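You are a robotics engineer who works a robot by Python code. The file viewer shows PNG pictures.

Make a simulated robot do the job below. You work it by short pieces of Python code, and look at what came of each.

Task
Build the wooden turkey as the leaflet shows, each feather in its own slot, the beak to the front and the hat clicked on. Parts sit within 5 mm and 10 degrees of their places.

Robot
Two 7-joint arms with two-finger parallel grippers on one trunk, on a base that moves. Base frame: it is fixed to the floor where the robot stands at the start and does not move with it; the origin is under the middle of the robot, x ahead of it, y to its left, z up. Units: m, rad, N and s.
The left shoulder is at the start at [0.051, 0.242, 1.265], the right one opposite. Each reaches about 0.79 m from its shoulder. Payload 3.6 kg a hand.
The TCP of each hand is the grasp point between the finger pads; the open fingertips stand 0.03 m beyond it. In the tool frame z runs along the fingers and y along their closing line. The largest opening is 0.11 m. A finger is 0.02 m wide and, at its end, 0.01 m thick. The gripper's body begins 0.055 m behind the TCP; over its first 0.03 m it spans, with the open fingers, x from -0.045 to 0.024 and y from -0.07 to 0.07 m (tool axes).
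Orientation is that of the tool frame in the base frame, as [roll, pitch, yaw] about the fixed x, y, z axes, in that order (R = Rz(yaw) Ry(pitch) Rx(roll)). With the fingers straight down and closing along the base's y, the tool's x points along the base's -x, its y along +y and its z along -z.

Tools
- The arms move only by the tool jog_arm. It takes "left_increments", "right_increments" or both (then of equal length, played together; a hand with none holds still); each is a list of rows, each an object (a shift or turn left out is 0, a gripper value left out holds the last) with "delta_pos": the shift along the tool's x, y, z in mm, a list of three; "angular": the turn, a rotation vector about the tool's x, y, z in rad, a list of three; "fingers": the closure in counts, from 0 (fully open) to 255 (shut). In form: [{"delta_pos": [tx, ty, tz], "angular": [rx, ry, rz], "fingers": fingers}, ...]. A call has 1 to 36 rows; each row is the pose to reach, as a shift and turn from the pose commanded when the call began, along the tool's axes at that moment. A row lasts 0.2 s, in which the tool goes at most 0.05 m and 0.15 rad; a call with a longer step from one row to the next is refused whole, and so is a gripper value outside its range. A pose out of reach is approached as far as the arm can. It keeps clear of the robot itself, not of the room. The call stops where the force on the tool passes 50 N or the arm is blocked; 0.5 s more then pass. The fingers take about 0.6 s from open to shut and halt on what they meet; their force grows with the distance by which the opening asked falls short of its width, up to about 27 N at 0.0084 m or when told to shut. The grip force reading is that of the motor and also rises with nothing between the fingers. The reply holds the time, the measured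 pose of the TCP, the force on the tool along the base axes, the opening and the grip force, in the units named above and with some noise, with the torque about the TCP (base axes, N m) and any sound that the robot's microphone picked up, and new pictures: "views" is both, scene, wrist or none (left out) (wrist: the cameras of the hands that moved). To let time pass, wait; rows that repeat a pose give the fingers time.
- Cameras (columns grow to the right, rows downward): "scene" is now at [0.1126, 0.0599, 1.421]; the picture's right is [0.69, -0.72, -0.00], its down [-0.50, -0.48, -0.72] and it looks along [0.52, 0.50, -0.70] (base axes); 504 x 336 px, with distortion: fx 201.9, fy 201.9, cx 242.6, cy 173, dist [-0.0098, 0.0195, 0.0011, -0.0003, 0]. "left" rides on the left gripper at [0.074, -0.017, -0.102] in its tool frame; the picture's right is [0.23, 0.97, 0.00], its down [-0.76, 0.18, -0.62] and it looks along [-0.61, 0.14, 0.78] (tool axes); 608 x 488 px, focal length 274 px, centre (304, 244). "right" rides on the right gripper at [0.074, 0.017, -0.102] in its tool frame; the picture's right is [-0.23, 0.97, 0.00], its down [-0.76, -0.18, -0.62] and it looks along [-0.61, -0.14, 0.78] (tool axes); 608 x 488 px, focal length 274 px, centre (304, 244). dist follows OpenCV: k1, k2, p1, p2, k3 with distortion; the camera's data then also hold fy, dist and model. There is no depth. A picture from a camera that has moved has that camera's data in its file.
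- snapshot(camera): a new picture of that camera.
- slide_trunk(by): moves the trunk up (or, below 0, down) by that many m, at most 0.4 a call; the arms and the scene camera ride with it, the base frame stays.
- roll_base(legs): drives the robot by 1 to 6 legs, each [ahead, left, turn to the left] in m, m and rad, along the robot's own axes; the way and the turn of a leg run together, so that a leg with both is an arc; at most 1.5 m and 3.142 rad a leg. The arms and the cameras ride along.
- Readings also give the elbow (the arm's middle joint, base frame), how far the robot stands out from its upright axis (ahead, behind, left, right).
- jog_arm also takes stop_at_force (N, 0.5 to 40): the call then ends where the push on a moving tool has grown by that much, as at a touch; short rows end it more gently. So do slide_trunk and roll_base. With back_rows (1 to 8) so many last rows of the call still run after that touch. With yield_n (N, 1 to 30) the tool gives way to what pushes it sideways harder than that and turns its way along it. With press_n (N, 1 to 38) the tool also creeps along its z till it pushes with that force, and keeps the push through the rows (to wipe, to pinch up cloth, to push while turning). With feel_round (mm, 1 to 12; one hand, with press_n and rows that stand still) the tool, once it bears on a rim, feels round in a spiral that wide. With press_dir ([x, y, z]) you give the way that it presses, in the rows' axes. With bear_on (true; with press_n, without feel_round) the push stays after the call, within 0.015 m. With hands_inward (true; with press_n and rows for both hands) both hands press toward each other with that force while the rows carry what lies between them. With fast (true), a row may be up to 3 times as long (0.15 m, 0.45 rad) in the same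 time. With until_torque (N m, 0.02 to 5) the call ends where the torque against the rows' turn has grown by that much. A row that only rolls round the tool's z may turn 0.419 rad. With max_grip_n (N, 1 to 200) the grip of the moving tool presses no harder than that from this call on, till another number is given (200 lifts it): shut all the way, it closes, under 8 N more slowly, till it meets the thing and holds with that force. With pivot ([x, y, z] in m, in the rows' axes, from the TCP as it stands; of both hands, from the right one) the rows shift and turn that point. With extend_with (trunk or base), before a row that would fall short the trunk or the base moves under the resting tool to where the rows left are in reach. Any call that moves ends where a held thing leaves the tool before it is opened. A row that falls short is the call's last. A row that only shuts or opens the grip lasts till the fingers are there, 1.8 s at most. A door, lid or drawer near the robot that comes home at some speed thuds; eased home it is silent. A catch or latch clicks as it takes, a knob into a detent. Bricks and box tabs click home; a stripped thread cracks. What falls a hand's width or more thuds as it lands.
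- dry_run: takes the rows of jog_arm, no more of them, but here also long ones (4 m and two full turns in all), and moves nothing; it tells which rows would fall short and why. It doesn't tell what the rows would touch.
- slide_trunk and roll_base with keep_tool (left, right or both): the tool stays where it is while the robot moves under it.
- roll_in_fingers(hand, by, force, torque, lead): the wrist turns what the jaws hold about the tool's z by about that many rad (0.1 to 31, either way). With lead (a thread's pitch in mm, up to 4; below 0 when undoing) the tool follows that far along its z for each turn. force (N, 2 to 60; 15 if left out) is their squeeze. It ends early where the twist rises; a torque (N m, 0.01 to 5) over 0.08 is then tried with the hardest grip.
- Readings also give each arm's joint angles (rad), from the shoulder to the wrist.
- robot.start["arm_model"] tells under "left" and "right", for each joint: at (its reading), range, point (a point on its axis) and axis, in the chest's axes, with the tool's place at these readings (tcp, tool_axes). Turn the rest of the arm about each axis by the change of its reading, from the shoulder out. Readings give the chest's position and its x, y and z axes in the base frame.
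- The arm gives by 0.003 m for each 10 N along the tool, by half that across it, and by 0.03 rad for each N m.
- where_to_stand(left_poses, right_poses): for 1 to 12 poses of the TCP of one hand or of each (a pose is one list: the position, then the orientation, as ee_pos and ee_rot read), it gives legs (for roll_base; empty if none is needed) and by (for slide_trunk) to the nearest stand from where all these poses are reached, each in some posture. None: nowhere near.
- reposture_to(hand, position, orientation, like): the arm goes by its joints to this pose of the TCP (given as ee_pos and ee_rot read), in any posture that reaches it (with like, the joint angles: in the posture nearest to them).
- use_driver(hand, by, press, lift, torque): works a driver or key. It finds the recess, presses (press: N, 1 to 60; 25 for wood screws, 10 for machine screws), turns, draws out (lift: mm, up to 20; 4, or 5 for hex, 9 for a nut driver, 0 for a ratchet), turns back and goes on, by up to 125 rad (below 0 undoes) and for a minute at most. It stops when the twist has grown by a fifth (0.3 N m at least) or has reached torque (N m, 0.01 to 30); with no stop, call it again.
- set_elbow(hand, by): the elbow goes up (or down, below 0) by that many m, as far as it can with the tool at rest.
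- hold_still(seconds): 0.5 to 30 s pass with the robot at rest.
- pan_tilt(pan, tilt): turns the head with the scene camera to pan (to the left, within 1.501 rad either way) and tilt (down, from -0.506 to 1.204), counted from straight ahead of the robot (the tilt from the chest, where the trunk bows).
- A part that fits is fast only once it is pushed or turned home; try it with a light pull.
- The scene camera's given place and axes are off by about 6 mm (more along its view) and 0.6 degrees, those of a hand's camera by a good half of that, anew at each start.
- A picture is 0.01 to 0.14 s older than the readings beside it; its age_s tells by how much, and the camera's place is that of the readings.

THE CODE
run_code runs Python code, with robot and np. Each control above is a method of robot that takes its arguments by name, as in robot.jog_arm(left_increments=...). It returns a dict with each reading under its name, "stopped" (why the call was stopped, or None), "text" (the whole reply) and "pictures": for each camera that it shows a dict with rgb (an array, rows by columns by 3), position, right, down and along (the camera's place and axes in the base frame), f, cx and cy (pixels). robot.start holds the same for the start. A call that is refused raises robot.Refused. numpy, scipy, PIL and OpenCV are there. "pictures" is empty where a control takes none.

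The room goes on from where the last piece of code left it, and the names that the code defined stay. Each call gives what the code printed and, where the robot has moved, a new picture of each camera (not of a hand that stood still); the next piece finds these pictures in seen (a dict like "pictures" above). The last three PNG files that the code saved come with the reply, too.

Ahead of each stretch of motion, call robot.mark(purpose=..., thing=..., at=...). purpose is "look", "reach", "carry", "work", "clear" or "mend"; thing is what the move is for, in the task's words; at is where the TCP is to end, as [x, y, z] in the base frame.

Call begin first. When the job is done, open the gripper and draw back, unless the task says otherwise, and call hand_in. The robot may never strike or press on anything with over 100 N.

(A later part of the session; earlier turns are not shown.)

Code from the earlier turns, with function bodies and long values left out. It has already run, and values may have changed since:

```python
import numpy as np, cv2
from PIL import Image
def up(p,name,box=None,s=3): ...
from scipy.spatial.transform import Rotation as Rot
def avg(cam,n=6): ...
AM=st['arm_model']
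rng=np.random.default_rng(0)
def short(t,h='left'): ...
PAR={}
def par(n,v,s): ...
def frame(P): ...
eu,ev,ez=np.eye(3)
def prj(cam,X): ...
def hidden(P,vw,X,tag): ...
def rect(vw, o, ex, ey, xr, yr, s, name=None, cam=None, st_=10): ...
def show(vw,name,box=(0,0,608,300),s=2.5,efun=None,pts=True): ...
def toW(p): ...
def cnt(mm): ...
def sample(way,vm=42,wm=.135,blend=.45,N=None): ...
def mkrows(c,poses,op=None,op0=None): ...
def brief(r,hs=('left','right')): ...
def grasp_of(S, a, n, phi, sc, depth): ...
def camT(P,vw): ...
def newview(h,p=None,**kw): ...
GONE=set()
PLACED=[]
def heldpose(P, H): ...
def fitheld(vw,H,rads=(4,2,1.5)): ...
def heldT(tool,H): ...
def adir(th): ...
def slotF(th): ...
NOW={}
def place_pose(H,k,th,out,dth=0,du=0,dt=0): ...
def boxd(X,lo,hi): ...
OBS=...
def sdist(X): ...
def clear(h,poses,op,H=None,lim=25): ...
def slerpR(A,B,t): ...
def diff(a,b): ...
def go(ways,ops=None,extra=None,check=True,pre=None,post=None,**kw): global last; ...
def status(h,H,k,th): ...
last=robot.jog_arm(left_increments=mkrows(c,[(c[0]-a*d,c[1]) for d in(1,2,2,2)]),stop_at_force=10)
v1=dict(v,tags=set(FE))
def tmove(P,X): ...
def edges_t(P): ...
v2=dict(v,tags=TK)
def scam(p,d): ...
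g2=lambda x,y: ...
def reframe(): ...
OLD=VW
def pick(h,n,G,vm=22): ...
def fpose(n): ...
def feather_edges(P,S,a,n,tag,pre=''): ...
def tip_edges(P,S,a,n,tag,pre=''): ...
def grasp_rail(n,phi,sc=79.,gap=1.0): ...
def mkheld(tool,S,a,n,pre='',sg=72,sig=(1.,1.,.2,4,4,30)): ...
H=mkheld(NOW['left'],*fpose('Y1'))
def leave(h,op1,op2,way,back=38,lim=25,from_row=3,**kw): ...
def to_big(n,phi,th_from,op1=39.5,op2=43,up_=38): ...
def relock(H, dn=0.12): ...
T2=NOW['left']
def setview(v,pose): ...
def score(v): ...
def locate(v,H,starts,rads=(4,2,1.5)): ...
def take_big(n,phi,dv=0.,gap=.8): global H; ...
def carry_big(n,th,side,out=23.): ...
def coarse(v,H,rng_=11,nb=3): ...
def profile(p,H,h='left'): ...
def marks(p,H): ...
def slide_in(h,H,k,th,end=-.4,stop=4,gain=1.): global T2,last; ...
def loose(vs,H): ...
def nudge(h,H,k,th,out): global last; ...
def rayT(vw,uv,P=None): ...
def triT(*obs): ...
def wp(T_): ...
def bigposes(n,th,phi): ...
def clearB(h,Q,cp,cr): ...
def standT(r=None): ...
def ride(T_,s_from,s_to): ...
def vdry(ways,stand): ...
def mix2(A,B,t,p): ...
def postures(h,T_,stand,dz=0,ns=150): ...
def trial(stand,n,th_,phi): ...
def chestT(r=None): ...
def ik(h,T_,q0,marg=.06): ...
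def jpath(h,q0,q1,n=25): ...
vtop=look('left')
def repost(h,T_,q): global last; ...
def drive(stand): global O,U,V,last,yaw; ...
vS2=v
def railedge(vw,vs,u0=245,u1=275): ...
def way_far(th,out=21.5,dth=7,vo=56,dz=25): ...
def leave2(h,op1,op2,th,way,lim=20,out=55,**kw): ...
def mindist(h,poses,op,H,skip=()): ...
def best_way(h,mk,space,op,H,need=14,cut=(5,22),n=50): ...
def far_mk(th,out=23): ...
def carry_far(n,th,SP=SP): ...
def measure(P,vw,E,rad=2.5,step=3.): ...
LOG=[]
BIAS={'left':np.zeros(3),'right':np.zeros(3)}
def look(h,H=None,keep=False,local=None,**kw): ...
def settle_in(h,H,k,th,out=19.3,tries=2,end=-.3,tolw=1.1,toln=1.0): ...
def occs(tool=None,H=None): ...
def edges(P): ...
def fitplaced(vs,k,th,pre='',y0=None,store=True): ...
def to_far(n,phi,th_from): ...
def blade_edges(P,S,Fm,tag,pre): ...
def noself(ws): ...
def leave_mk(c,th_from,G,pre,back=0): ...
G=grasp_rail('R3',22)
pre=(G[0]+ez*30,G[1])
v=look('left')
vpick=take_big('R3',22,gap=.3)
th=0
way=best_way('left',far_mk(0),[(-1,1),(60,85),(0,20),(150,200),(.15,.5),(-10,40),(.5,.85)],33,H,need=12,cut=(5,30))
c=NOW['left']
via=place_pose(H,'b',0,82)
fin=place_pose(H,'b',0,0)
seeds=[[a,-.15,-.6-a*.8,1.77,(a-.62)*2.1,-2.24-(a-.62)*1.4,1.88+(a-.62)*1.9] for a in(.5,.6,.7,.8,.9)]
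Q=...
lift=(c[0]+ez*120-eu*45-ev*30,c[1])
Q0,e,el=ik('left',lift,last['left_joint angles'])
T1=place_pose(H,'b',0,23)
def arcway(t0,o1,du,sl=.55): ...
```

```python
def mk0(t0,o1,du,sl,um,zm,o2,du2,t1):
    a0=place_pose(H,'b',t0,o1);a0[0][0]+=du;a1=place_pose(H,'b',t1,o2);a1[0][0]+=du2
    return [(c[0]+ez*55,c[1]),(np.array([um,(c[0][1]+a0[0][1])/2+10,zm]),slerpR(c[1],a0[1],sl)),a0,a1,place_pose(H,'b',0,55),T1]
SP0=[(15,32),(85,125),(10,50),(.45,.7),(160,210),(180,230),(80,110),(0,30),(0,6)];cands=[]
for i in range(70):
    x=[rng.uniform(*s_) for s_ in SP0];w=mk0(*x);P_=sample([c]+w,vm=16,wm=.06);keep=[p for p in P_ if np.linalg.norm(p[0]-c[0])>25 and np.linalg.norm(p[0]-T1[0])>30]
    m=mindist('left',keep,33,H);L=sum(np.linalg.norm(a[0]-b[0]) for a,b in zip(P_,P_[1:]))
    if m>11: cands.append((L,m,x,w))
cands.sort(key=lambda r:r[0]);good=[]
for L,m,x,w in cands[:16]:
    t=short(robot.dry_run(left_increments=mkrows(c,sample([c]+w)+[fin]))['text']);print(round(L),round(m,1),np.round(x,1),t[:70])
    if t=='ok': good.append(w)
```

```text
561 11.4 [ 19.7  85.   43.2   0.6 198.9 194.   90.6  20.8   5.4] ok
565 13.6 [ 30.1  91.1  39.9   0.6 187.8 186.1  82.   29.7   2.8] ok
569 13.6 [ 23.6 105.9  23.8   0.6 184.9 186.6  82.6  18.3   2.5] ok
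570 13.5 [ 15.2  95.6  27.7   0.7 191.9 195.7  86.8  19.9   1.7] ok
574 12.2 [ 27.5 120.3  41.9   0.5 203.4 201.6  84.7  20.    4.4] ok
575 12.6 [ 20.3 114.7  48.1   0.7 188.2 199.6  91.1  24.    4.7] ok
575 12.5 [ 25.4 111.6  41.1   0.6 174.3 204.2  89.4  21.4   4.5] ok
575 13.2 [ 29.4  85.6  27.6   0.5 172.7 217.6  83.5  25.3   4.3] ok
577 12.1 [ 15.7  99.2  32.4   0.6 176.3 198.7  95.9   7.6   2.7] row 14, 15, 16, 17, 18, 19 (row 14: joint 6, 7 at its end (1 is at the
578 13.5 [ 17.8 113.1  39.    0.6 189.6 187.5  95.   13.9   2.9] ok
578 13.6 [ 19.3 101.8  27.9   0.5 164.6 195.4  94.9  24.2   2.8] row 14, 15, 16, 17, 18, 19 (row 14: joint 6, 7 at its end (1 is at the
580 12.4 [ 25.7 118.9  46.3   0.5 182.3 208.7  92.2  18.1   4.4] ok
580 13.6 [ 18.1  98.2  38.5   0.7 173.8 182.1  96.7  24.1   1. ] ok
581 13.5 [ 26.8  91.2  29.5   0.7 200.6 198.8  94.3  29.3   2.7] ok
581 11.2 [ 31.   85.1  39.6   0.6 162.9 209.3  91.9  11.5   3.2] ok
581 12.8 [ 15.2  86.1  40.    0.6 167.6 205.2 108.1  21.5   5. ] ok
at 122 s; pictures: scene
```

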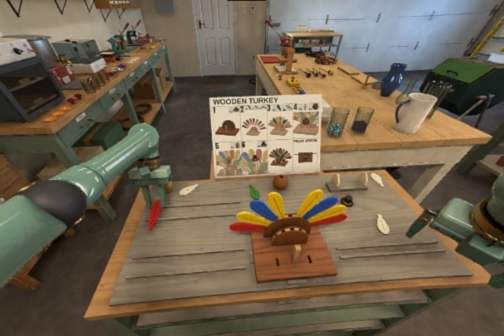

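```python
way=good[1][:-1]+[place_pose(H,'b',0,25)]
robot.mark(purpose='carry',thing='red feather to the middle back slot',at=toW(fin[0]))
go({'left':way})
v=look('left',H);print('seen-target',diff(NOW['left'],way[-1]));q=status('left',H,'b',th);print(marks(v['p'],H));show(v,'a.png',(130,0,608,260),3.2)
```

```text
t 126.6 stopped: None
  left F [0.8, 0.3, 0.0] open 0.0333 grip 26.7 q [0.829, -0.157, -1.199, 1.78, 0.469, -2.618, 2.211]
  reading-target [ 0.93  3.3   1.57 -0.81 -4.92  4.18]
n, med|r|: [(75, 0.14)]
in hand (a,w,n mm; roll,pitch,yaw mrad): [ 1.28  1.11  0.52 -0.13 -1.02 15.31] +- [0.05 0.05 0.05 1.   1.32 0.81]
score 166 view offset [-2.76 -0.56 -2.04 -1.32 -2.65 -2.32] +- [0.07 0.04 0.04]
  vs readings [-2.02 -0.01 -1.9 ]
seen-target [ 1.16  4.6  -0.01 -2.78 -6.11  1.63]
quill end (out,w,n): [ 8.43  4.32 -1.95] shoulder: [25.33  4.38 -1.81] axis tilt mrad [3.9 7.8] roll 1.5
[  3.7  86.3 -16.7  98.7]
at 127 s; pictures: scene, left, a.png
```

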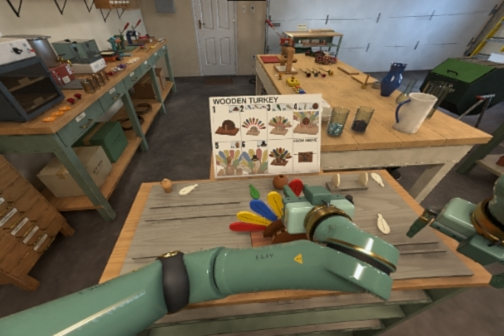

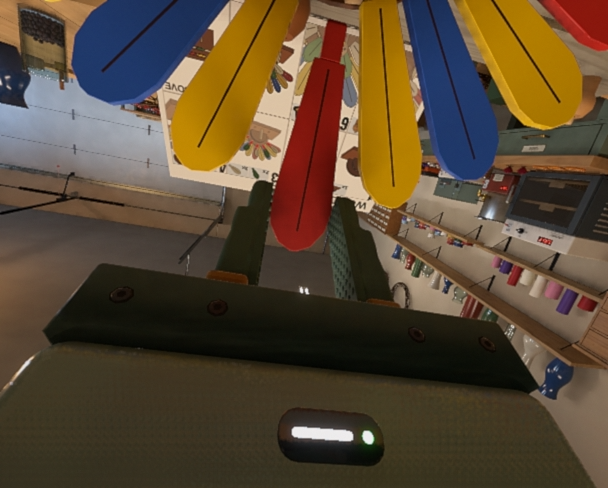

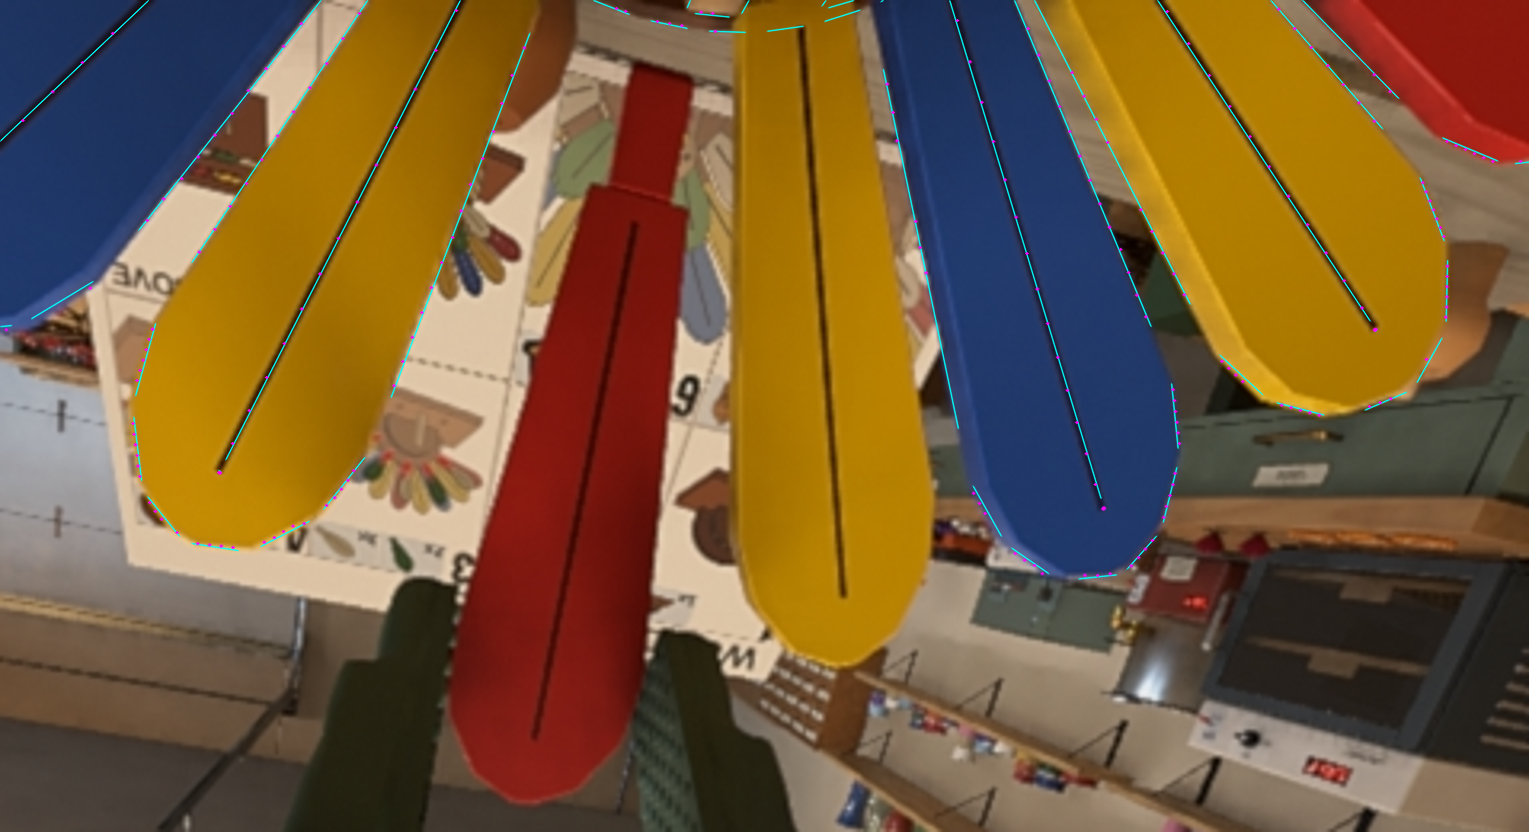

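```python
import inspect
v,q,ok=settle_in('left',H,'b',0)
print(ok)
```

```text
n, med|r|: [(72, 0.15)]
in hand (a,w,n mm; roll,pitch,yaw mrad): [ 1.19  1.13  0.53 -0.11  0.14 16.27] +- [0.06 0.05 0.05 1.   1.41 0.81]
score 189 view offset [-2.32  1.07 -0.14  0.52 -2.14 -1.55] +- [0.07 0.04 0.04]
  vs readings [-1.97  1.   -0.48]
seen-target [ 0.27 -1.21 -0.65  0.62  1.85  1.43] reading [ 1.   -2.44  0.62  1.71  5.21  4.62]
quill end (out,w,n): [ 1.6  -1.17  0.03] shoulder: [18.5  -1.1   0.11] axis tilt mrad [4.3 4.8] roll 3.0
n, med|r|: [(74, 0.17)]
in hand (a,w,n mm; roll,pitch,yaw mrad): [ 1.15  1.12  0.54 -0.12  0.79 16.15] +- [0.06 0.05 0.05 1.   1.38 0.81]
score 188 view offset [-3.06 -0.14 -1.47 -0.73 -2.7  -2.83] +- [0.07 0.04 0.04]
  vs readings [-2.26  0.1  -1.32]
seen-target [ 0.19 -0.04  0.81 -0.05  0.67 -0.6 ] reading [ 0.3  -0.81  1.77  1.12  4.36  0.19]
quill end (out,w,n): [ 2.75 -0.05 -0.05] shoulder: [19.66  0.02  0.01] axis tilt mrad [4.2 3.5] roll 2.4
quill end (out,w,n): [ 2.75 -0.05 -0.05] shoulder: [19.66  0.02  0.01] axis tilt mrad [4.2 3.5] roll 2.4
t 130.4 stopped: None
  left F [-0.3, 0.7, 0.7] open 0.0333 grip 27.0 q [0.813, -0.143, -1.248, 1.733, 0.429, -2.552, 2.238]
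  F (a,w,n): [ 0.7  0.8 -0. ]
n, med|r|: [(50, 0.12)]
in hand (a,w,n mm; roll,pitch,yaw mrad): [ 1.16  1.19  0.53 -0.09  0.32 15.82] +- [0.06 0.05 0.05 1.   1.48 1.32]
score 208 view offset [-2.45  0.75 -1.2   2.04 -3.27 -2.06] +- [0.06 0.04 0.04]
  vs readings [-2.12  0.72 -0.75]
quill end (out,w,n): [-17.22  -0.12   0.08] shoulder: [-0.31 -0.09  0.2 ] axis tilt mrad [1.4 6.9] roll 5.0
True
at 130 s; pictures: scene, left
```

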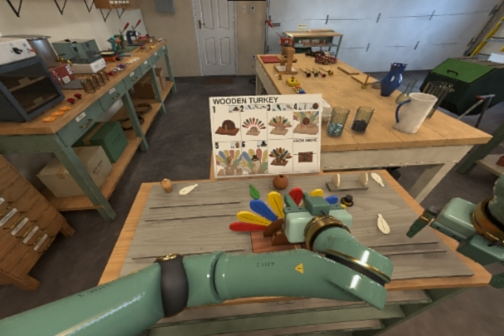

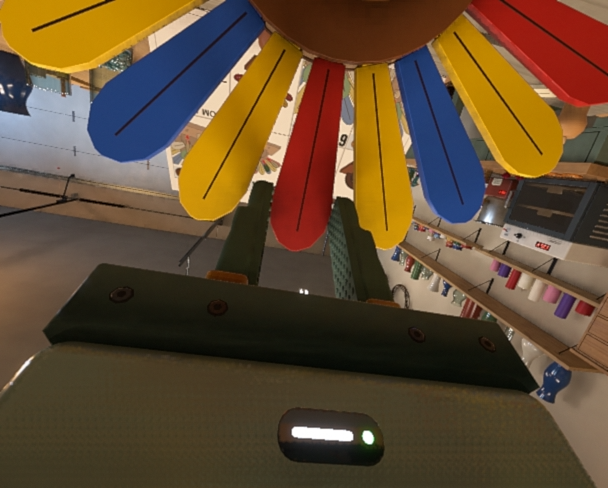

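```python
print({k:round(v,2) for k,v in PAR.items() if not (k[0]=='V' or k[0]=='v' and k[1:2].isdigit() and '_' in k)}.keys().__len__())
```

```text
100
at 130 s; pictures: none, as the robot has not moved
```

```python
def vis(vw,X):
    cam=camT(PAR,vw);c=(np.array(X,float)-cam[0])@cam[1]
    if c[2]<10: return None
    q=prj(cam,X);return (q.round(0),round(np.linalg.norm(c))) if 0<q[0]<608 and 0<q[1]<488 and not hidden(PAR,dict(vw,occ=[]),np.array([X],float),'x')[0] else None
allv={'vpick':vpick,'vtop':vtop,'vS2':vS2,'v1':v1,'v2':v2 if isinstance(v2,dict) else v1,**{'LOG%d'%i:w for i,w in enumerate(LOG)},**{'OLD%d'%i:w for i,w in enumerate(OLD)}}
for n,w in allv.items():
    try: print(n,w['h'],camT(PAR,w)[0].round(0),'A',vis(w,[330,305,-11]),'B',vis(w,[298,66,-11]),'head',vis(w,[322,362,20]))
    except Exception as e: print(n,e)
p=avg('scene',6);up(p,'a.png',(140,150,420,280),5)
```

```text
vpick left [238. 375. 147.] A None B None head None
vtop left [132.  43. 297.] A None B None head None
vS2 left [204. 194. 294.] A None B (array([150., 214.]), 344) head None
v1 left [ 93. 198. 185.] A None B None head None
v2 left [ 93. 198. 185.] A None B None head None
LOG0 left [-34.  67. 134.] A (array([469., 209.]), 459) B (array([379.,  51.]), 362) head (array([473., 252.]), 476)
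LOG1 left [-36.  60. 133.] A (array([469., 212.]), 463) B (array([380.,  57.]), 363) head (array([473., 254.]), 481)
LOG2 left [-36.  50. 117.] A (array([463., 225.]), 464) B (array([375.,  77.]), 358) head (array([468., 266.]), 484)
LOG3 left [230. 250. 175.] A None B None head None
LOG4 left [-35.  26. 150.] A (array([518., 146.]), 487) B (array([387.,  21.]), 372) head (array([534., 188.]), 507)
LOG5 left [-35.  26. 149.] A (array([519., 145.]), 486) B (array([387.,  21.]), 371) head (array([535., 187.]), 507)
LOG6 left [-36.  21. 143.] A (array([516., 152.]), 488) B None head (array([533., 194.]), 509)
LOG7 left [-36.  15. 127.] A (array([510., 167.]), 486) B None head (array([527., 207.]), 510)
LOG8 left [235. 370. 176.] A None B None head None
LOG9 left [-35. -13. 157.] A (array([550.,  71.]), 512) B None head (array([583., 107.]), 535)
LOG10 left [-37. -19. 151.] A (array([549.,  79.]), 515) B None head (array([581., 114.]), 539)
LOG11 left [-36. -17. 152.] A (array([549.,  77.]), 514) B None head (array([581., 113.]), 538)
LOG12 left [-37. -18. 132.] A (array([542.,  93.]), 509) B None head (array([574., 128.]), 534)
OLD0 left [-121.   -7.  383.] A (array([494., 272.]), 676) B (array([374., 276.]), 580) head (array([536., 276.]), 682)
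OLD1 right [-118. -281.  437.] A None B None head None
OLD2 left [-165.  194.  384.] A None B None head None
OLD3 right [-52. -56. 436.] A (array([531., 218.]), 690) B (array([404., 227.]), 581) head (array([578., 217.]), 699)
OLD4 left [ 95. 137. 219.] A None B None head None
OLD5 left [ 90. 137. 147.] A None B None head None
OLD6 left [ 90. 137. 147.] A None B None head None
OLD7 left [-20. -91. 221.] A (array([397., 107.]), 578) B (array([293., 165.]), 424) head (array([433.,  96.]), 603)
OLD8 left [ -38. -156.   52.] A None B None head None
at 130 s; pictures: a.png
```

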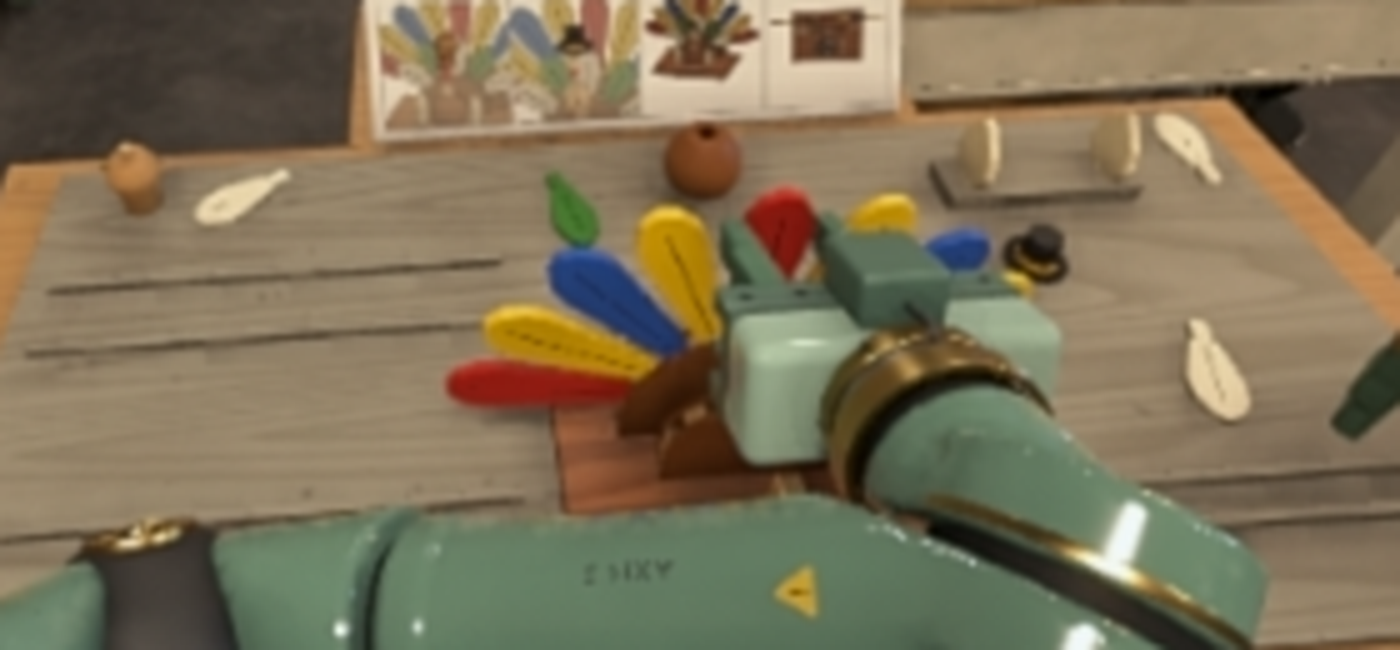

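```python
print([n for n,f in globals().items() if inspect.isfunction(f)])
Sx,Fx=heldpose(PAR,H);print('big grasp: phi',np.degrees(np.arctan2(-Fx[2,0],-Fx[2,2])),'corner',((np.array([-10,0,30])-Sx)@Fx).round(2))
print(np.array(AM['left']['range']).round(2).tolist(),np.array(AM['right']['range']).round(2).tolist())
for k,x,s_ in(('ql',16.9,.3),('sw0',15.9,.3),('v0',3.6,.5),('v1',43.5,1),('s1',29,.01),('w1',30.6,1),('sm',30,1),('Lb',55,1),('wm',31.5,1)): par('k'+k,x,s_)
def rayS(p,uv):
    K=np.array([[p['f'],0,p['cx']],[0,p.get('fy',p['f']),p['cy']],[0,0,1]]);x=cv2.undistortPoints(np.array([[uv]],float),K,np.array(p['dist']))[0,0]
    o,F=frame(PAR);d=x[0]*np.array(p['right'])+x[1]*np.array(p['down'])+np.array(p['along']);return F.T@(np.array(p['position'])*1000-o),F.T@d
def onS(p,uv,z):
    o,d=rayS(p,uv);return o+d*(z-o[2])/d[2]
c5=lambda x,y:(140+x/5-.5,150+y/5-.5)
for n,(x,y),z in(('base FL (0,100)',(567,513),0),('A quill end',(289,174),-12),('A tip',(197,219),-12),('B quill end',(551,173),-12),('B tip',(586,248),-12),('head foot',(144,205),-16),('rail end',(500,262),-10),('rail2',(480,324),-10),('rail3',(522,500),-10),('ball top',(707,131),38)):
    print(n,onS(p,c5(x,y),z).round(1))
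rect(vS2,[0,0,-11],-ev,eu,(-110,-20),(250,350),8,'a.png')
```

```text
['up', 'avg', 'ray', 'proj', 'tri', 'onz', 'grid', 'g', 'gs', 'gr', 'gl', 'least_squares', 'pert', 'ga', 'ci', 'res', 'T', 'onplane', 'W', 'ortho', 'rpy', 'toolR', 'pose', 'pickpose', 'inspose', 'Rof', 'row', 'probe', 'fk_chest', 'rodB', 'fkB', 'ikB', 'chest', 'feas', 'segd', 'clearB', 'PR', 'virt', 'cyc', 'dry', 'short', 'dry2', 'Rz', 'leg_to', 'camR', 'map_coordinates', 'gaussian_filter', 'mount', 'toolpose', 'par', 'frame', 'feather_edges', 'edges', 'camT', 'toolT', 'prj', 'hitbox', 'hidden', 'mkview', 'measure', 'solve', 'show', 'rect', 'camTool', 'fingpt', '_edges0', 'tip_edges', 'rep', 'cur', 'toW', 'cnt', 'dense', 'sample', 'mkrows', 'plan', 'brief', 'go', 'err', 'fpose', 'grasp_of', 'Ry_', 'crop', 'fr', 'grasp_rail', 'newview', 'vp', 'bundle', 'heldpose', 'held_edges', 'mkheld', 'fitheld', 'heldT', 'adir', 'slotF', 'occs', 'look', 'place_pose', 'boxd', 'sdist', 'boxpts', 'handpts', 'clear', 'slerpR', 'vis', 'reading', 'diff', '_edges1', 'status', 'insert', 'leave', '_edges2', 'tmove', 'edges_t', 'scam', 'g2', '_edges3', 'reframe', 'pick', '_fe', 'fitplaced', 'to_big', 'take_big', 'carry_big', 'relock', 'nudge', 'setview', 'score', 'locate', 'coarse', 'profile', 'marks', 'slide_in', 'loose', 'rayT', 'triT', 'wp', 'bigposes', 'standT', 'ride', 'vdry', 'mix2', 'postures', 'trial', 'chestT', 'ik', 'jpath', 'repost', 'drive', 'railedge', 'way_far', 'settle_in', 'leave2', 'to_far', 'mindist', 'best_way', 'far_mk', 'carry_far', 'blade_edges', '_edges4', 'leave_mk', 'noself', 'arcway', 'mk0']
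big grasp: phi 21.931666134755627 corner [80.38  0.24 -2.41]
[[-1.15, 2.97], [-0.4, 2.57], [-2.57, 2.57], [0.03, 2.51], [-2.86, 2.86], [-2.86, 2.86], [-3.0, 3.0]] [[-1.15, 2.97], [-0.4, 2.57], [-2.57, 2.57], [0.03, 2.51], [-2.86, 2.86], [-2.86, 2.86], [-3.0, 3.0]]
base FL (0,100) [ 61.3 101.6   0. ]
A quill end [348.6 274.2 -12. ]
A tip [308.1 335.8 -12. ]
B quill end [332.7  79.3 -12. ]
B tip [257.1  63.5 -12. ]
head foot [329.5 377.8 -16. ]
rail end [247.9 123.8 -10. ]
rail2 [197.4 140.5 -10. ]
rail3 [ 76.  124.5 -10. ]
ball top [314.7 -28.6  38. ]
at 130 s; pictures: a.png
```

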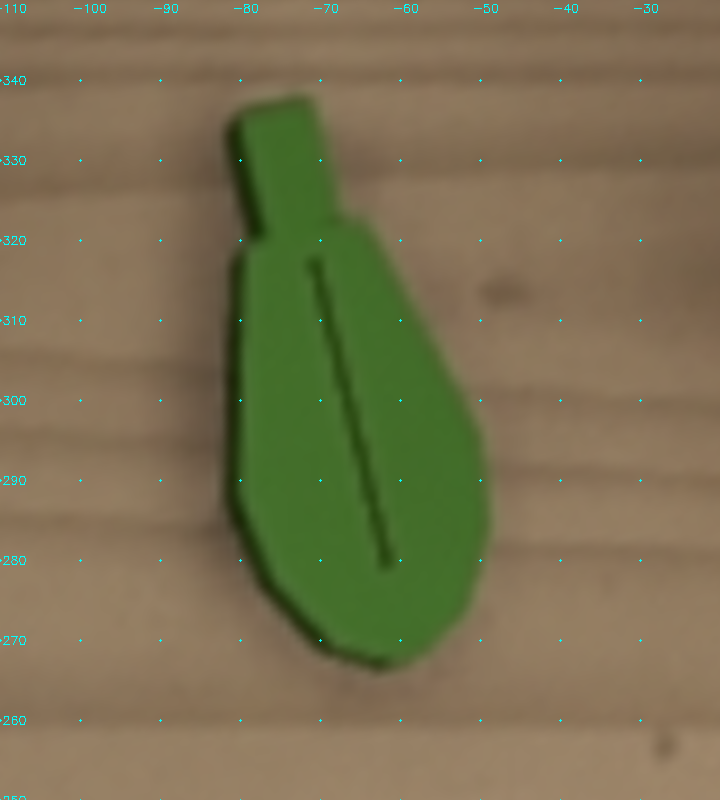

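```python
ims=[]
for w in (LOG[0],LOG[2],LOG[4],LOG[7],LOG[10],LOG[12],OLD[0],OLD[3],OLD[7]):
    c=camT(PAR,w)[0];d=np.array([330,372,0])-c;d[2]=0;d/=np.linalg.norm(d);ex=np.cross(d,ez)
    ims.append(rect(w,[330,372,0],ex,ez,(-45,45),(-35,85),4))
Image.fromarray(np.vstack([np.hstack(ims[:4]),np.hstack(ims[4:8])])).save('a.png')
```

```text
at 130 s; pictures: a.png
```

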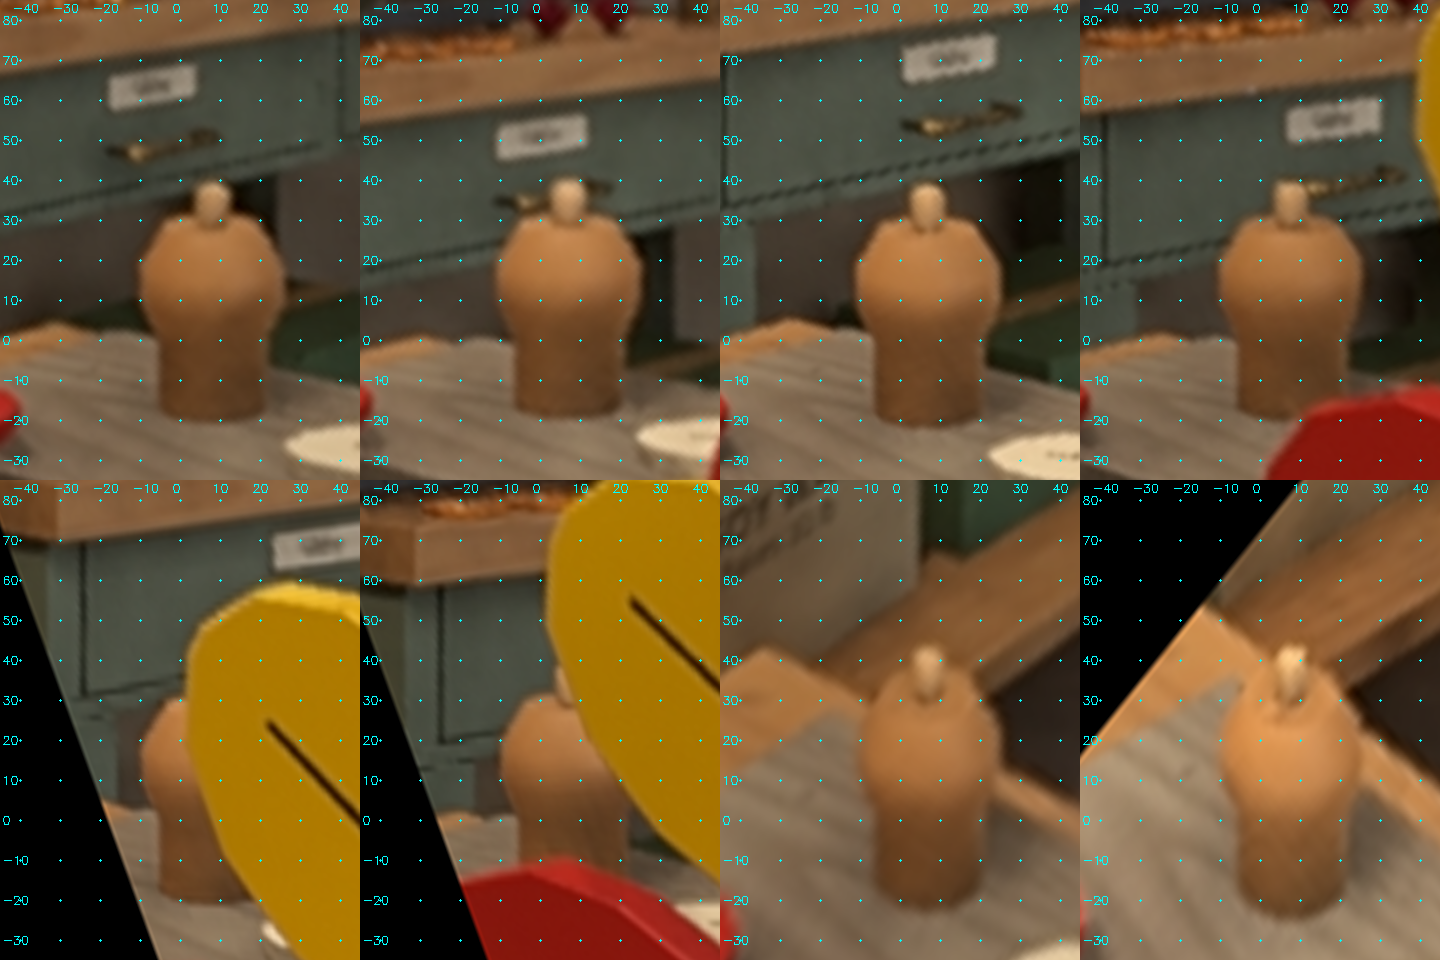

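```python
SM=['A','B']
def setsm(n,u,v_,ang,s=5,sa=80): par('s'+n+'u',u,s);par('s'+n+'v',v_,s);par('s'+n+'a',ang*1000,sa)
SM=['sA','sB']
setsm('A',345.5,285.5,np.arctan2(.835,-.55));setsm('B',321.3,71.8,np.arctan2(-.225,-.974),2,30)
def smpose(n,P=None):
    P=P or PAR;t=P[n+'a']/1000;return np.array([P[n+'u'],P[n+'v'],-13.5]),np.array([np.cos(t),np.sin(t),0]),ez
OBS.pop('head',None);OBS.pop('ball',None);OBS.pop('hat',None)
CYL={'head':(335,366,19,-16,39),'ball':(322,-30,28,-16,40),'hat':(225,-243,22,-16,15)}
_sd0=sdist
def sdist(X):
    D=_sd0(X)
    for n,(u,v_,r,z0,z1) in CYL.items():
        q=np.stack([np.hypot(X[:,0]-u,X[:,1]-v_)-r,np.maximum(z0-X[:,2],X[:,2]-z1)],1);D[n]=np.linalg.norm(np.maximum(q,0),axis=1)+np.minimum(q.max(1),0)
    for n in SM:
        if n not in GONE:
            S,a,nn=smpose(n);D[n]=boxd((X-S)@np.stack([a,np.cross(nn,a),nn],1),[-17,-15.7,-2.5],[55,15.7,2.5])
    return D
def slotpose(k,th,phi,sc=33,depth=2.,out=0):
    F0=slotF(th);S=np.array([PAR['u'+k],0,PAR['c'+k]])+F0[:,0]*(PAR['R'+k]+out);return grasp_of(S,F0[:,0],F0[:,2],phi,sc,depth)
q0=np.array(last['left_joint_angles'] if 'left_joint_angles' in last else [0.813,-0.143,-1.248,1.733,0.429,-2.552,2.238]);print([k for k in last if k.startswith('left')])
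PL0=list(PLACED);PLACED.append(('b',0,''))
for phi in(20,24,28):
    GA=grasp_of(*smpose('sA'),phi,33,2.);GB=grasp_of(*smpose('sB'),phi,33,2.)
    print('phi',phi);clear('left',[GA],48);clear('left',[GB],48);clear('left',[slotpose('f',60,phi)],36);clear('left',[slotpose('f',30,phi)],36)
    for n,T_ in(('A',GA),('+60',slotpose('f',60,phi)),('B',GB),('+30',slotpose('f',30,phi))):
        q,m,el=postures('left',T_,standT())
        for br in(-1,1):
            i=np.where(np.sign(q[:,5])==br)[0]
            if len(i): j=i[np.argsort(-m[i])[:2]];print('  ',n,len(i),[(q[k].round(2).tolist(),m[k].round(2),el[k].round(0).tolist()) for k in j])
    if phi==20: continue
    break
```

```text
['left_ee_pos', 'left_ee_rot', 'left_contact_force', 'left_torque', 'left_opening', 'left_grip_force', 'left_joint angles', 'left_elbow', "left joints allow a turn about the tool's z of"]
phi 20
clear: finger-mat 0.5@0, finger-head 3.0@0, finger-sA 8.3@0, body-head 13.7@0 / 1
clear: finger-mat 0.5@0, finger-sB 8.3@0, cam-leaflet 23.0@0 / 1
clear: body-base 2.0@0, body-mat 12.7@0, finger-arcf 16.8@0, finger-b+72 23.6@0, finger-b+54 23.6@0, finger-b+36 23.6@0, finger-arcb 24.3@0 / 1
clear: finger-arcf 16.8@0, finger-b+54 23.6@0, finger-b+36 23.6@0, finger-b+18 23.6@0, finger-b+0 24.2@0, finger-arcb 24.4@0 / 1
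   A 33 [([0.9, -0.08, 0.63, 1.13, 0.5, -2.03, 2.64], np.float64(0.32), [9.0, 313.0, 159.0]), ([0.95, -0.13, 0.75, 1.13, 0.37, -2.01, 2.55], np.float64(0.27), [11.0, 298.0, 169.0])]
   A 42 [([1.31, 0.77, -1.52, 1.13, -1.89, 1.14, -0.7], np.float64(0.97), [55.0, 514.0, 276.0]), ([1.37, 0.77, -1.62, 1.13, -1.81, 1.09, -0.69], np.float64(0.95), [58.0, 513.0, 286.0])]
   +60 17 [([1.05, 0.23, -1.96, 1.94, 0.35, -2.34, -2.5], np.float64(0.5), [28.0, 363.0, 170.0]), ([1.0, 0.25, -1.91, 1.94, 0.27, -2.29, -2.59], np.float64(0.42), [21.0, 371.0, 159.0])]
   +60 11 [([0.25, 0.21, -1.13, 1.94, 1.66, 1.46, -1.24], np.float64(0.57), [-152.0, 411.0, 52.0]), ([0.3, 0.23, -1.19, 1.94, 1.67, 1.53, -1.23], np.float64(0.57), [-137.0, 413.0, 56.0])]
   B 31 [([1.35, -0.02, -1.54, 0.68, 1.43, -1.49, -1.38], np.float64(0.38), [52.0, 272.0, 263.0]), ([1.37, -0.02, -1.61, 0.68, 1.48, -1.46, -1.38], np.float64(0.38), [54.0, 271.0, 267.0])]
   B 43 [([1.41, -0.02, -1.71, 0.68, -2.39, 1.42, 0.95], np.float64(0.38), [56.0, 270.0, 275.0]), ([1.41, -0.02, -1.72, 0.68, -2.38, 1.42, 0.96], np.float64(0.38), [56.0, 270.0, 276.0])]
   +30 18 [([0.51, 0.09, -1.29, 1.91, -0.15, -2.0, 2.45], np.float64(0.49), [-91.0, 352.0, 74.0]), ([1.5, -0.09, -2.18, 1.91, 1.31, -2.6, -2.37], np.float64(0.27), [53.0, 255.0, 291.0])]
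   +30 12 [([0.78, 0.14, -1.54, 1.91, 1.71, 2.31, -1.97], np.float64(0.54), [-25.0, 346.0, 117.0]), ([0.85, 0.14, -1.6, 1.91, 1.72, 2.37, -1.96], np.float64(0.49), [-11.0, 342.0, 130.0])]
phi 24
clear: finger-head -0.5@0, finger-mat 0.5@0, finger-sA 8.3@0, body-head 11.7@0 / 1
clear: finger-mat 0.5@0, finger-sB 8.3@0 / 1
clear: body-base 7.5@0, body-mat 15.8@0, finger-arcf 17.3@0, finger-b+72 23.6@0, finger-b+54 23.6@0, finger-b+36 23.6@0, finger-arcb 24.9@0 / 1
clear: finger-arcf 17.3@0, finger-b+54 23.6@0, finger-b+36 23.6@0, finger-b+18 23.6@0, finger-b+0 24.2@0 / 1
   A 29 [([0.91, -0.13, 0.74, 1.17, 0.47, -2.01, 2.54], np.float64(0.28), [6.0, 302.0, 160.0]), ([0.93, -0.14, 0.79, 1.17, 0.42, -2.0, 2.51], np.float64(0.26), [7.0, 297.0, 164.0])]
   A 54 [([1.3, 0.82, -1.52, 1.17, -1.83, 1.04, -0.69], np.float64(1.03), [49.0, 526.0, 275.0]), ([1.4, 0.81, -1.71, 1.17, -1.69, 0.95, -0.67], np.float64(0.86), [54.0, 524.0, 293.0])]
   +60 23 [([1.13, 0.25, -2.02, 1.99, 0.38, -2.28, -2.48], np.float64(0.52), [42.0, 366.0, 189.0]), ([1.2, 0.21, -2.1, 1.99, 0.5, -2.34, -2.35], np.float64(0.46), [51.0, 352.0, 207.0])]
   +60 9 [([0.2, 0.23, -1.07, 1.99, 1.77, 1.35, -1.27], np.float64(0.52), [-163.0, 420.0, 50.0]), ([0.27, 0.26, -1.14, 1.99, 1.77, 1.43, -1.25], np.float64(0.52), [-142.0, 424.0, 55.0])]
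   B 25 [([1.35, 0.01, -1.58, 0.77, 1.37, -1.49, -1.28], np.float64(0.41), [55.0, 280.0, 261.0]), ([1.32, 0.01, -1.52, 0.77, 1.32, -1.52, -1.29], np.float64(0.41), [53.0, 280.0, 255.0])]
   B 35 [([1.44, -0.01, -1.83, 0.77, -2.38, 1.38, 1.09], np.float64(0.39), [60.0, 275.0, 282.0]), ([1.55, -0.05, -2.14, 0.77, -2.03, 1.22, 1.18], np.float64(0.35), [60.0, 263.0, 308.0])]
   +30 18 [([0.56, 0.12, -1.31, 1.96, -0.01, -2.05, 2.48], np.float64(0.52), [-75.0, 357.0, 82.0]), ([0.57, 0.12, -1.31, 1.96, -0.0, -2.05, 2.48], np.float64(0.52), [-74.0, 357.0, 82.0])]
   +30 20 [([0.78, 0.16, -1.5, 1.96, 1.8, 2.26, -1.97], np.float64(0.56), [-24.0, 352.0, 117.0]), ([0.79, 0.16, -1.51, 1.96, 1.81, 2.27, -1.97], np.float64(0.56), [-21.0, 352.0, 119.0])]
at 130 s; pictures: none, as the robot has not moved
```

```python
CYL['head']=(335,366,14,-16,28);CYL['headball']=(335,366,18.5,4,24);CYL['peg']=(335,366,5,28,39)
phi=21
GA=grasp_of(*smpose('sA'),phi,33,2.);GB=grasp_of(*smpose('sB'),phi,33,2.)
clear('left',[GA],46)
for n,T_ in(('A',GA),('+60',slotpose('f',60,phi,out=22)),('+60',slotpose('f',60,phi)),('B',GB),('+30',slotpose('f',30,phi))):
    q,m,el=postures('left',T_,standT(),ns=400)
    i=np.where(q[:,5]<0)[0];i=i[np.argsort(q[i,6])];print(n);lastq=None
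    for k in i:
        if lastq is None or np.abs(q[k]-lastq).max()>.22: print('   ',q[k].round(2).tolist(),m[k].round(2),el[k].round(0).tolist());lastq=q[k]
```

```text
clear: finger-mat 0.5@0, finger-headball 6.1@0, finger-sA 7.3@0, finger-head 9.5@0, finger-peg 13.5@0, body-peg 18.0@0 / 1
A
    [1.78, -0.09, 2.49, 1.14, -1.43, -1.01, 1.64] 0.08 [75.0, 291.0, 371.0]
    [1.7, -0.17, 2.29, 1.14, -1.2, -1.16, 1.68] 0.23 [67.0, 270.0, 350.0]
    [1.59, -0.25, 2.06, 1.14, -0.95, -1.33, 1.76] 0.16 [58.0, 254.0, 323.0]
    [1.47, -0.29, 1.83, 1.14, -0.72, -1.48, 1.86] 0.11 [48.0, 245.0, 293.0]
    [1.3, -0.31, 1.5, 1.14, -0.39, -1.68, 2.04] 0.1 [35.0, 245.0, 251.0]
    [1.15, -0.27, 1.2, 1.14, -0.09, -1.84, 2.23] 0.13 [24.0, 257.0, 215.0]
    [1.03, -0.21, 0.97, 1.14, 0.15, -1.94, 2.39] 0.19 [16.0, 275.0, 189.0]
    [0.94, -0.13, 0.75, 1.14, 0.39, -2.01, 2.55] 0.27 [10.0, 298.0, 167.0]
    [1.78, 0.62, -2.49, 1.14, 2.56, -0.65, 2.67] 0.08 [80.0, 474.0, 365.0]
    [0.86, -0.03, 0.53, 1.14, 0.64, -2.04, 2.71] 0.29 [6.0, 329.0, 150.0]
    [1.72, 0.67, -2.34, 1.14, 2.4, -0.72, 2.78] 0.22 [76.0, 486.0, 352.0]
    [0.8, 0.1, 0.3, 1.14, 0.86, -2.03, 2.85] 0.15 [4.0, 365.0, 141.0]
    [1.63, 0.72, -2.14, 1.14, 2.22, -0.81, 2.88] 0.12 [71.0, 499.0, 334.0]
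    [0.79, 0.15, 0.21, 1.14, 0.94, -2.01, 2.9] 0.11 [5.0, 379.0, 140.0]
    [1.59, 0.74, -2.06, 1.14, 2.17, -0.85, 2.92] 0.09 [69.0, 503.0, 327.0]
+60
    [0.79, 0.37, -1.69, 2.04, -0.03, -2.07, -2.92] 0.08 [-12.0, 418.0, 125.0]
    [1.03, 0.32, -1.93, 2.04, 0.3, -2.32, -2.57] 0.43 [30.0, 389.0, 170.0]
    [1.17, 0.26, -2.07, 2.04, 0.52, -2.45, -2.33] 0.41 [48.0, 366.0, 200.0]
    [1.39, 0.1, -2.29, 2.04, 0.93, -2.64, -1.89] 0.22 [65.0, 316.0, 255.0]
    [1.55, -0.06, -2.46, 2.04, 1.2, -2.67, -1.59] 0.11 [60.0, 267.0, 301.0]
    [0.18, 0.25, -1.06, 2.04, -0.63, -1.4, 2.65] 0.35 [-166.0, 429.0, 50.0]
    [0.43, 0.35, -1.31, 2.04, -0.41, -1.69, 2.92] 0.08 [-96.0, 436.0, 73.0]
+60
    [0.78, 0.31, -1.68, 1.95, -0.04, -2.05, -2.92] 0.08 [-17.0, 400.0, 120.0]
    [0.94, 0.28, -1.85, 1.95, 0.17, -2.21, -2.7] 0.31 [13.0, 382.0, 149.0]
    [1.09, 0.23, -2.0, 1.95, 0.4, -2.35, -2.45] 0.51 [36.0, 360.0, 181.0]
    [1.31, 0.1, -2.23, 1.95, 0.79, -2.54, -2.05] 0.33 [56.0, 315.0, 233.0]
    [1.43, -0.01, -2.36, 1.95, 1.01, -2.59, -1.82] 0.21 [58.0, 282.0, 267.0]
    [0.24, 0.22, -1.12, 1.95, -0.62, -1.44, 2.73] 0.28 [-153.0, 414.0, 52.0]
B
    [1.0, -0.31, -0.19, 0.71, 0.2, -1.7, -1.74] 0.09 [-9.0, 223.0, 198.0]
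    [1.03, -0.22, -0.44, 0.71, 0.45, -1.73, -1.63] 0.18 [4.0, 239.0, 200.0]
    [1.07, -0.15, -0.67, 0.71, 0.68, -1.72, -1.54] 0.25 [16.0, 252.0, 207.0]
    [1.13, -0.09, -0.89, 0.71, 0.88, -1.69, -1.47] 0.31 [28.0, 263.0, 217.0]
    [1.64, -0.15, -2.49, 0.71, 2.2, -1.06, -1.45] 0.08 [52.0, 241.0, 328.0]
    [1.15, -0.07, -0.97, 0.71, 0.95, -1.68, -1.45] 0.33 [32.0, 266.0, 222.0]
    [1.64, -0.15, -2.48, 0.71, 2.19, -1.07, -1.45] 0.09 [52.0, 241.0, 328.0]
    [1.16, -0.07, -0.98, 0.71, 0.96, -1.68, -1.45] 0.33 [32.0, 266.0, 222.0]
    [1.62, -0.13, -2.42, 0.71, 2.13, -1.1, -1.43] 0.15 [54.0, 245.0, 324.0]
    [1.18, -0.06, -1.07, 0.71, 1.03, -1.66, -1.43] 0.34 [36.0, 269.0, 227.0]
    [1.59, -0.1, -2.3, 0.71, 2.02, -1.15, -1.4] 0.27 [56.0, 251.0, 317.0]
    [1.22, -0.04, -1.18, 0.71, 1.12, -1.62, -1.4] 0.36 [41.0, 271.0, 235.0]
    [1.59, -0.1, -2.27, 0.71, 2.0, -1.16, -1.4] 0.29 [56.0, 253.0, 316.0]
    [1.26, -0.03, -1.29, 0.71, 1.21, -1.59, -1.38] 0.38 [45.0, 273.0, 242.0]
    [1.54, -0.07, -2.13, 0.71, 1.87, -1.23, -1.37] 0.34 [58.0, 260.0, 306.0]
    [1.29, -0.02, -1.37, 0.71, 1.28, -1.56, -1.37] 0.38 [48.0, 274.0, 249.0]
    [1.49, -0.04, -1.97, 0.71, 1.74, -1.31, -1.35] 0.36 [59.0, 266.0, 294.0]
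    [1.36, -0.01, -1.58, 0.71, 1.44, -1.48, -1.35] 0.39 [54.0, 274.0, 264.0]
    [1.46, -0.03, -1.87, 0.71, 1.67, -1.35, -1.35] 0.37 [58.0, 269.0, 287.0]
    [1.38, -0.01, -1.65, 0.71, 1.49, -1.45, -1.35] 0.39 [55.0, 273.0, 270.0]
+30
    [1.09, 0.11, -1.81, 1.92, 0.77, -2.56, -2.92] 0.08 [30.0, 322.0, 183.0]
    [1.28, 0.05, -1.98, 1.92, 1.05, -2.63, -2.64] 0.23 [49.0, 297.0, 230.0]
    [1.78, -0.32, -2.41, 1.92, 1.42, -2.25, -2.25] 0.08 [23.0, 195.0, 371.0]
    [0.41, 0.06, -1.19, 1.92, -0.27, -1.88, 2.3] 0.46 [-119.0, 351.0, 63.0]
    [0.6, 0.12, -1.37, 1.92, -0.0, -2.11, 2.57] 0.43 [-66.0, 353.0, 87.0]
    [0.76, 0.14, -1.51, 1.92, 0.24, -2.28, 2.82] 0.19 [-29.0, 348.0, 113.0]
at 130 s; pictures: none, as the robot has not moved
```

```python
NOW['left']=T2
S,a,n=smpose('sA');preA=(GA[0]+ez*42-a*8,GA[1])
c=NOW['left'];mk=leave_mk(c,0,GA,preA,back=0)
for x in([55,170,.45,5,.45,25],[55,150,.4,20,.4,30],[55,200,.5,-10,.6,15]):
    w=mk(*x);P_=sample([c]+w);print(len(P_),short(robot.dry_run(left_increments=mkrows(c,P_))['text'],'left'))
    clear('left',sample([c]+w,vm=12,wm=.05)[6:],44)
print(robot.dry_run(left_increments=mkrows(c,P_)))
```

```text
22 row 7, 8, 9, 10, 11, 12, 13 (row 7: the arm would meet the robot's body; short by 0.009 m and 0.07 rad; another posture 
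clear: finger-b+0 18.9@0, finger-b+18 21.7@1 / 51
22 row 6, 7, 8, 9, 10, 11, 12, 13, 14 (row 6: the arm would meet the robot's body; short by 0.019 m and 0.122 rad; another 
clear: finger-b+0 20.8@0, finger-b+18 24.5@0 / 51
21 row 8, 9, 10, 11, 12, 13, 14, 15 (row 8: the arm would meet the robot's body; short by 0.009 m and 0.07 rad; another pos
clear: finger-b+0 18.2@0, finger-b+18 18.5@2 / 50
{'stopped': None, 'text': "left hand would fall short: row 8, 9, 10, 11, 12, 13, 14, 15 (row 8: the arm would meet the robot's body; short by 0.009 m and 0.07 rad; another posture of the arm reaches the last pose; with extend_with the robot looks for a place from which the rows are in reach)", 'left hand would fall short': "row 8, 9, 10, 11, 12, 13, 14, 15 (row 8: the arm would meet the robot's body; short by 0.009 m and 0.07 rad; another posture of the arm reaches the last pose; with extend_with the robot looks for a place from which the rows are in reach)", 'pictures': {}}
at 130 s; pictures: scene
```

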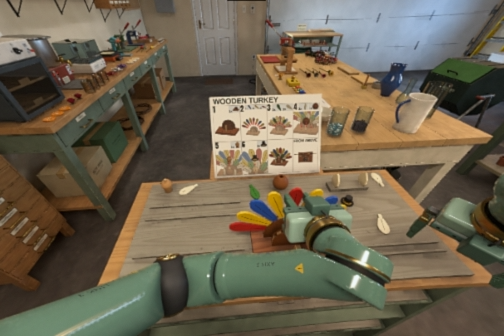

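```python
def qnow(h): return np.array(last[h+'_joint angles'])
def track(h,poses,q=None):
    q=qnow(h) if q is None else np.array(q);out=[]
    for T_ in poses:
        Q,e,el=ik(h,T_,q);q=Q[0];out.append((q,float(np.max(e)),el[0]))
    return out
qA=[0.9,-0.08,0.63,1.13,0.5,-2.03,2.64]
Q,e,el=ik('left',preA,qA);print(Q.round(2),e,el);qA=Q[0]
p2=(c[0]+ez*55,c[1]);q2=track('left',[p2])[0][0];print(q2.round(2))
ps,els=jpath('left',q2,qA,21)
for (p_,R_),e_ in list(zip(ps,els))[::2]: print(p_.round(0),R_[:,2].round(2),R_[:,0].round(2),e_.round(0))
clear('left',ps,44)
for q,e,el in track('left',P_)[::2]: print(q.round(2),round(e,4),el.round(0))
```

```text
[[ 0.97 -0.12  0.66  1.19  0.51 -2.16  2.7 ]] [0.] [[ 17.8003 299.4223 176.1477]]
[ 0.84 -0.21 -1.15  1.8   0.47 -2.66  2.16]
[ 89.   1. 220.] [ 0.93  0.01 -0.37] [-0.37  0.01 -0.93] [-43. 245. 145.]
[139.  26. 223.] [ 0.88  0.1  -0.46] [-0.44 -0.19 -0.88] [-34. 248. 150.]
[185.  56. 221.] [ 0.82  0.16 -0.56] [-0.47 -0.39 -0.8 ] [-27. 252. 155.]
[226.  91. 214.] [ 0.73  0.2  -0.65] [-0.45 -0.58 -0.68] [-19. 256. 159.]
[260. 129. 203.] [ 0.64  0.2  -0.74] [-0.39 -0.74 -0.54] [-12. 261. 163.]
[287. 167. 186.] [ 0.55  0.18 -0.82] [-0.29 -0.88 -0.39] [ -5. 267. 167.]
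[307. 204. 166.] [ 0.45  0.13 -0.88] [-0.16 -0.96 -0.22] [  1. 273. 170.]
[321. 238. 141.] [ 0.37  0.05 -0.93] [-0.   -1.   -0.05] [  6. 280. 172.]
[329. 267. 115.] [ 0.29 -0.06 -0.95] [ 0.17 -0.98  0.11] [ 11. 286. 174.]
[332. 291.  86.] [ 0.24 -0.17 -0.96] [ 0.35 -0.9   0.25] [ 15. 293. 175.]
[331. 308.  58.] [ 0.2  -0.3  -0.93] [ 0.51 -0.78  0.36] [ 18. 299. 176.]
clear: cam-leaflet 23.6@16 / 21
[ 0.82 -0.16 -1.21  1.77  0.44 -2.59  2.21] 0.0 [-41. 259. 137.]
[ 0.78 -0.23 -1.02  1.81  0.44 -2.68  2.24] 0.0 [-55. 244. 136.]
[ 0.72 -0.27 -0.85  1.82  0.41 -2.7   2.33] 0.0 [-70. 238. 129.]
[ 0.68 -0.32 -0.66  1.83  0.39 -2.71  2.41] 0.0 [-80. 228. 129.]
[ 0.7  -0.34 -0.49  1.83  0.5  -2.8   2.6 ] 0.0059 [-74. 226. 135.]
[ 0.73 -0.34 -0.28  1.82  0.55 -2.8   2.7 ] 0.0216 [-65. 228. 140.]
[ 0.77 -0.34 -0.08  1.78  0.64 -2.8   2.82] 0.0149 [-53. 230. 147.]
[ 0.8  -0.31  0.1   1.71  0.72 -2.74  2.91] 0.0 [-39. 242. 150.]
[ 0.83 -0.2   0.26  1.58  0.78 -2.59  2.94] 0.0 [-18. 274. 149.]
[ 0.87 -0.08  0.4   1.37  0.81 -2.39  2.94] 0.0 [  4. 311. 154.]
[ 0.89  0.02  0.41  1.19  0.81 -2.19  2.89] 0.0 [ 16. 339. 158.]
at 130 s; pictures: none, as the robot has not moved
```

```python
def jway(h,q0,q1,T0,T1,n=7):
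    # waypoints along the joint-space line, bent so that they start at T0 and end at T1
    ps,_=jpath(h,q0,q1,n);out=[]
    d0=(T0[0]-ps[0][0],Rot.from_matrix(T0[1]@ps[0][1].T).as_rotvec());d1=(T1[0]-ps[-1][0],Rot.from_matrix(T1[1]@ps[-1][1].T).as_rotvec())
    for i,(p,Rm) in enumerate(ps):
        t=i/(n-1);out.append((p+d0[0]*(1-t)+d1[0]*t,Rot.from_rotvec(d0[1]*(1-t)+d1[1]*t).as_matrix()@Rm))
    return out
w=jway('left',q2,qA,p2,preA);P_=sample([c]+w);print(len(P_),robot.dry_run(left_increments=mkrows(c,P_))['text'])
w2=w+[(GA[0]+ez*10,GA[1]),GA];P2=sample([c]+w2);print(len(P2),robot.dry_run(left_increments=mkrows(c,P2))['text'])
clear('left',sample([c]+w,vm=12,wm=.05)[4:],46)
print(cnt(39.5),cnt(46),last['left_opening'])
```

```text
21 every row is in reach
22 every row is in reach
clear: cam-leaflet 21.4@40, finger-b+0 22.8@0, cam-b+0 23.6@13 / 51
163.43181818181816 148.36363636363635 0.0333
at 130 s; pictures: scene
```

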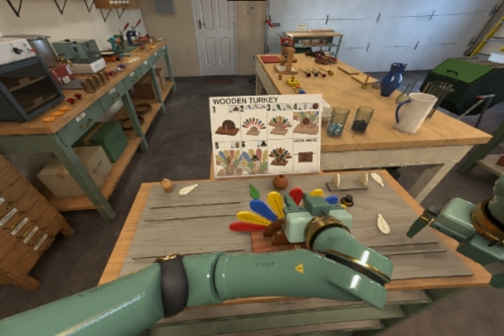

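```python
robot.mark(purpose='clear',thing='red feather',at=toW(p2[0]))
last=robot.jog_arm(left_increments=[{'fingers':163}]);brief(last,['left'])
robot.mark(purpose='reach',thing='small cream feather',at=toW(GA[0]))
go({'left':w},{'left':(48,6)})
vA=newview('left',skip=set(GONE));LOG.append(vA)
def sm_edges(n,pre='k'):
    def ef(P):
        S,a,nn=smpose(n,P);return feather_edges(P,S,a,nn,n,pre)+tip_edges(P,S,a,nn,n,pre)
    return ef
show(vA,'a.png',(0,0,608,300),2.5,efun=sm_edges('sA'))
```

```text
t 131.1 stopped: None
  left F [-0.6, -0.7, 1.1] open 0.0395 grip 0.0 q [0.812, -0.145, -1.25, 1.733, 0.428, -2.553, 2.238]
t 136.4 stopped: None
  left F [-0.3, -0.3, -0.7] open 0.0474 grip 0.1 q [0.929, -0.061, 0.538, 1.192, 0.665, -2.194, 2.803]
  reading-target [ 1.4  -1.53  1.63 -1.22  0.98 -3.97]
at 136 s; pictures: scene, left, a.png
```

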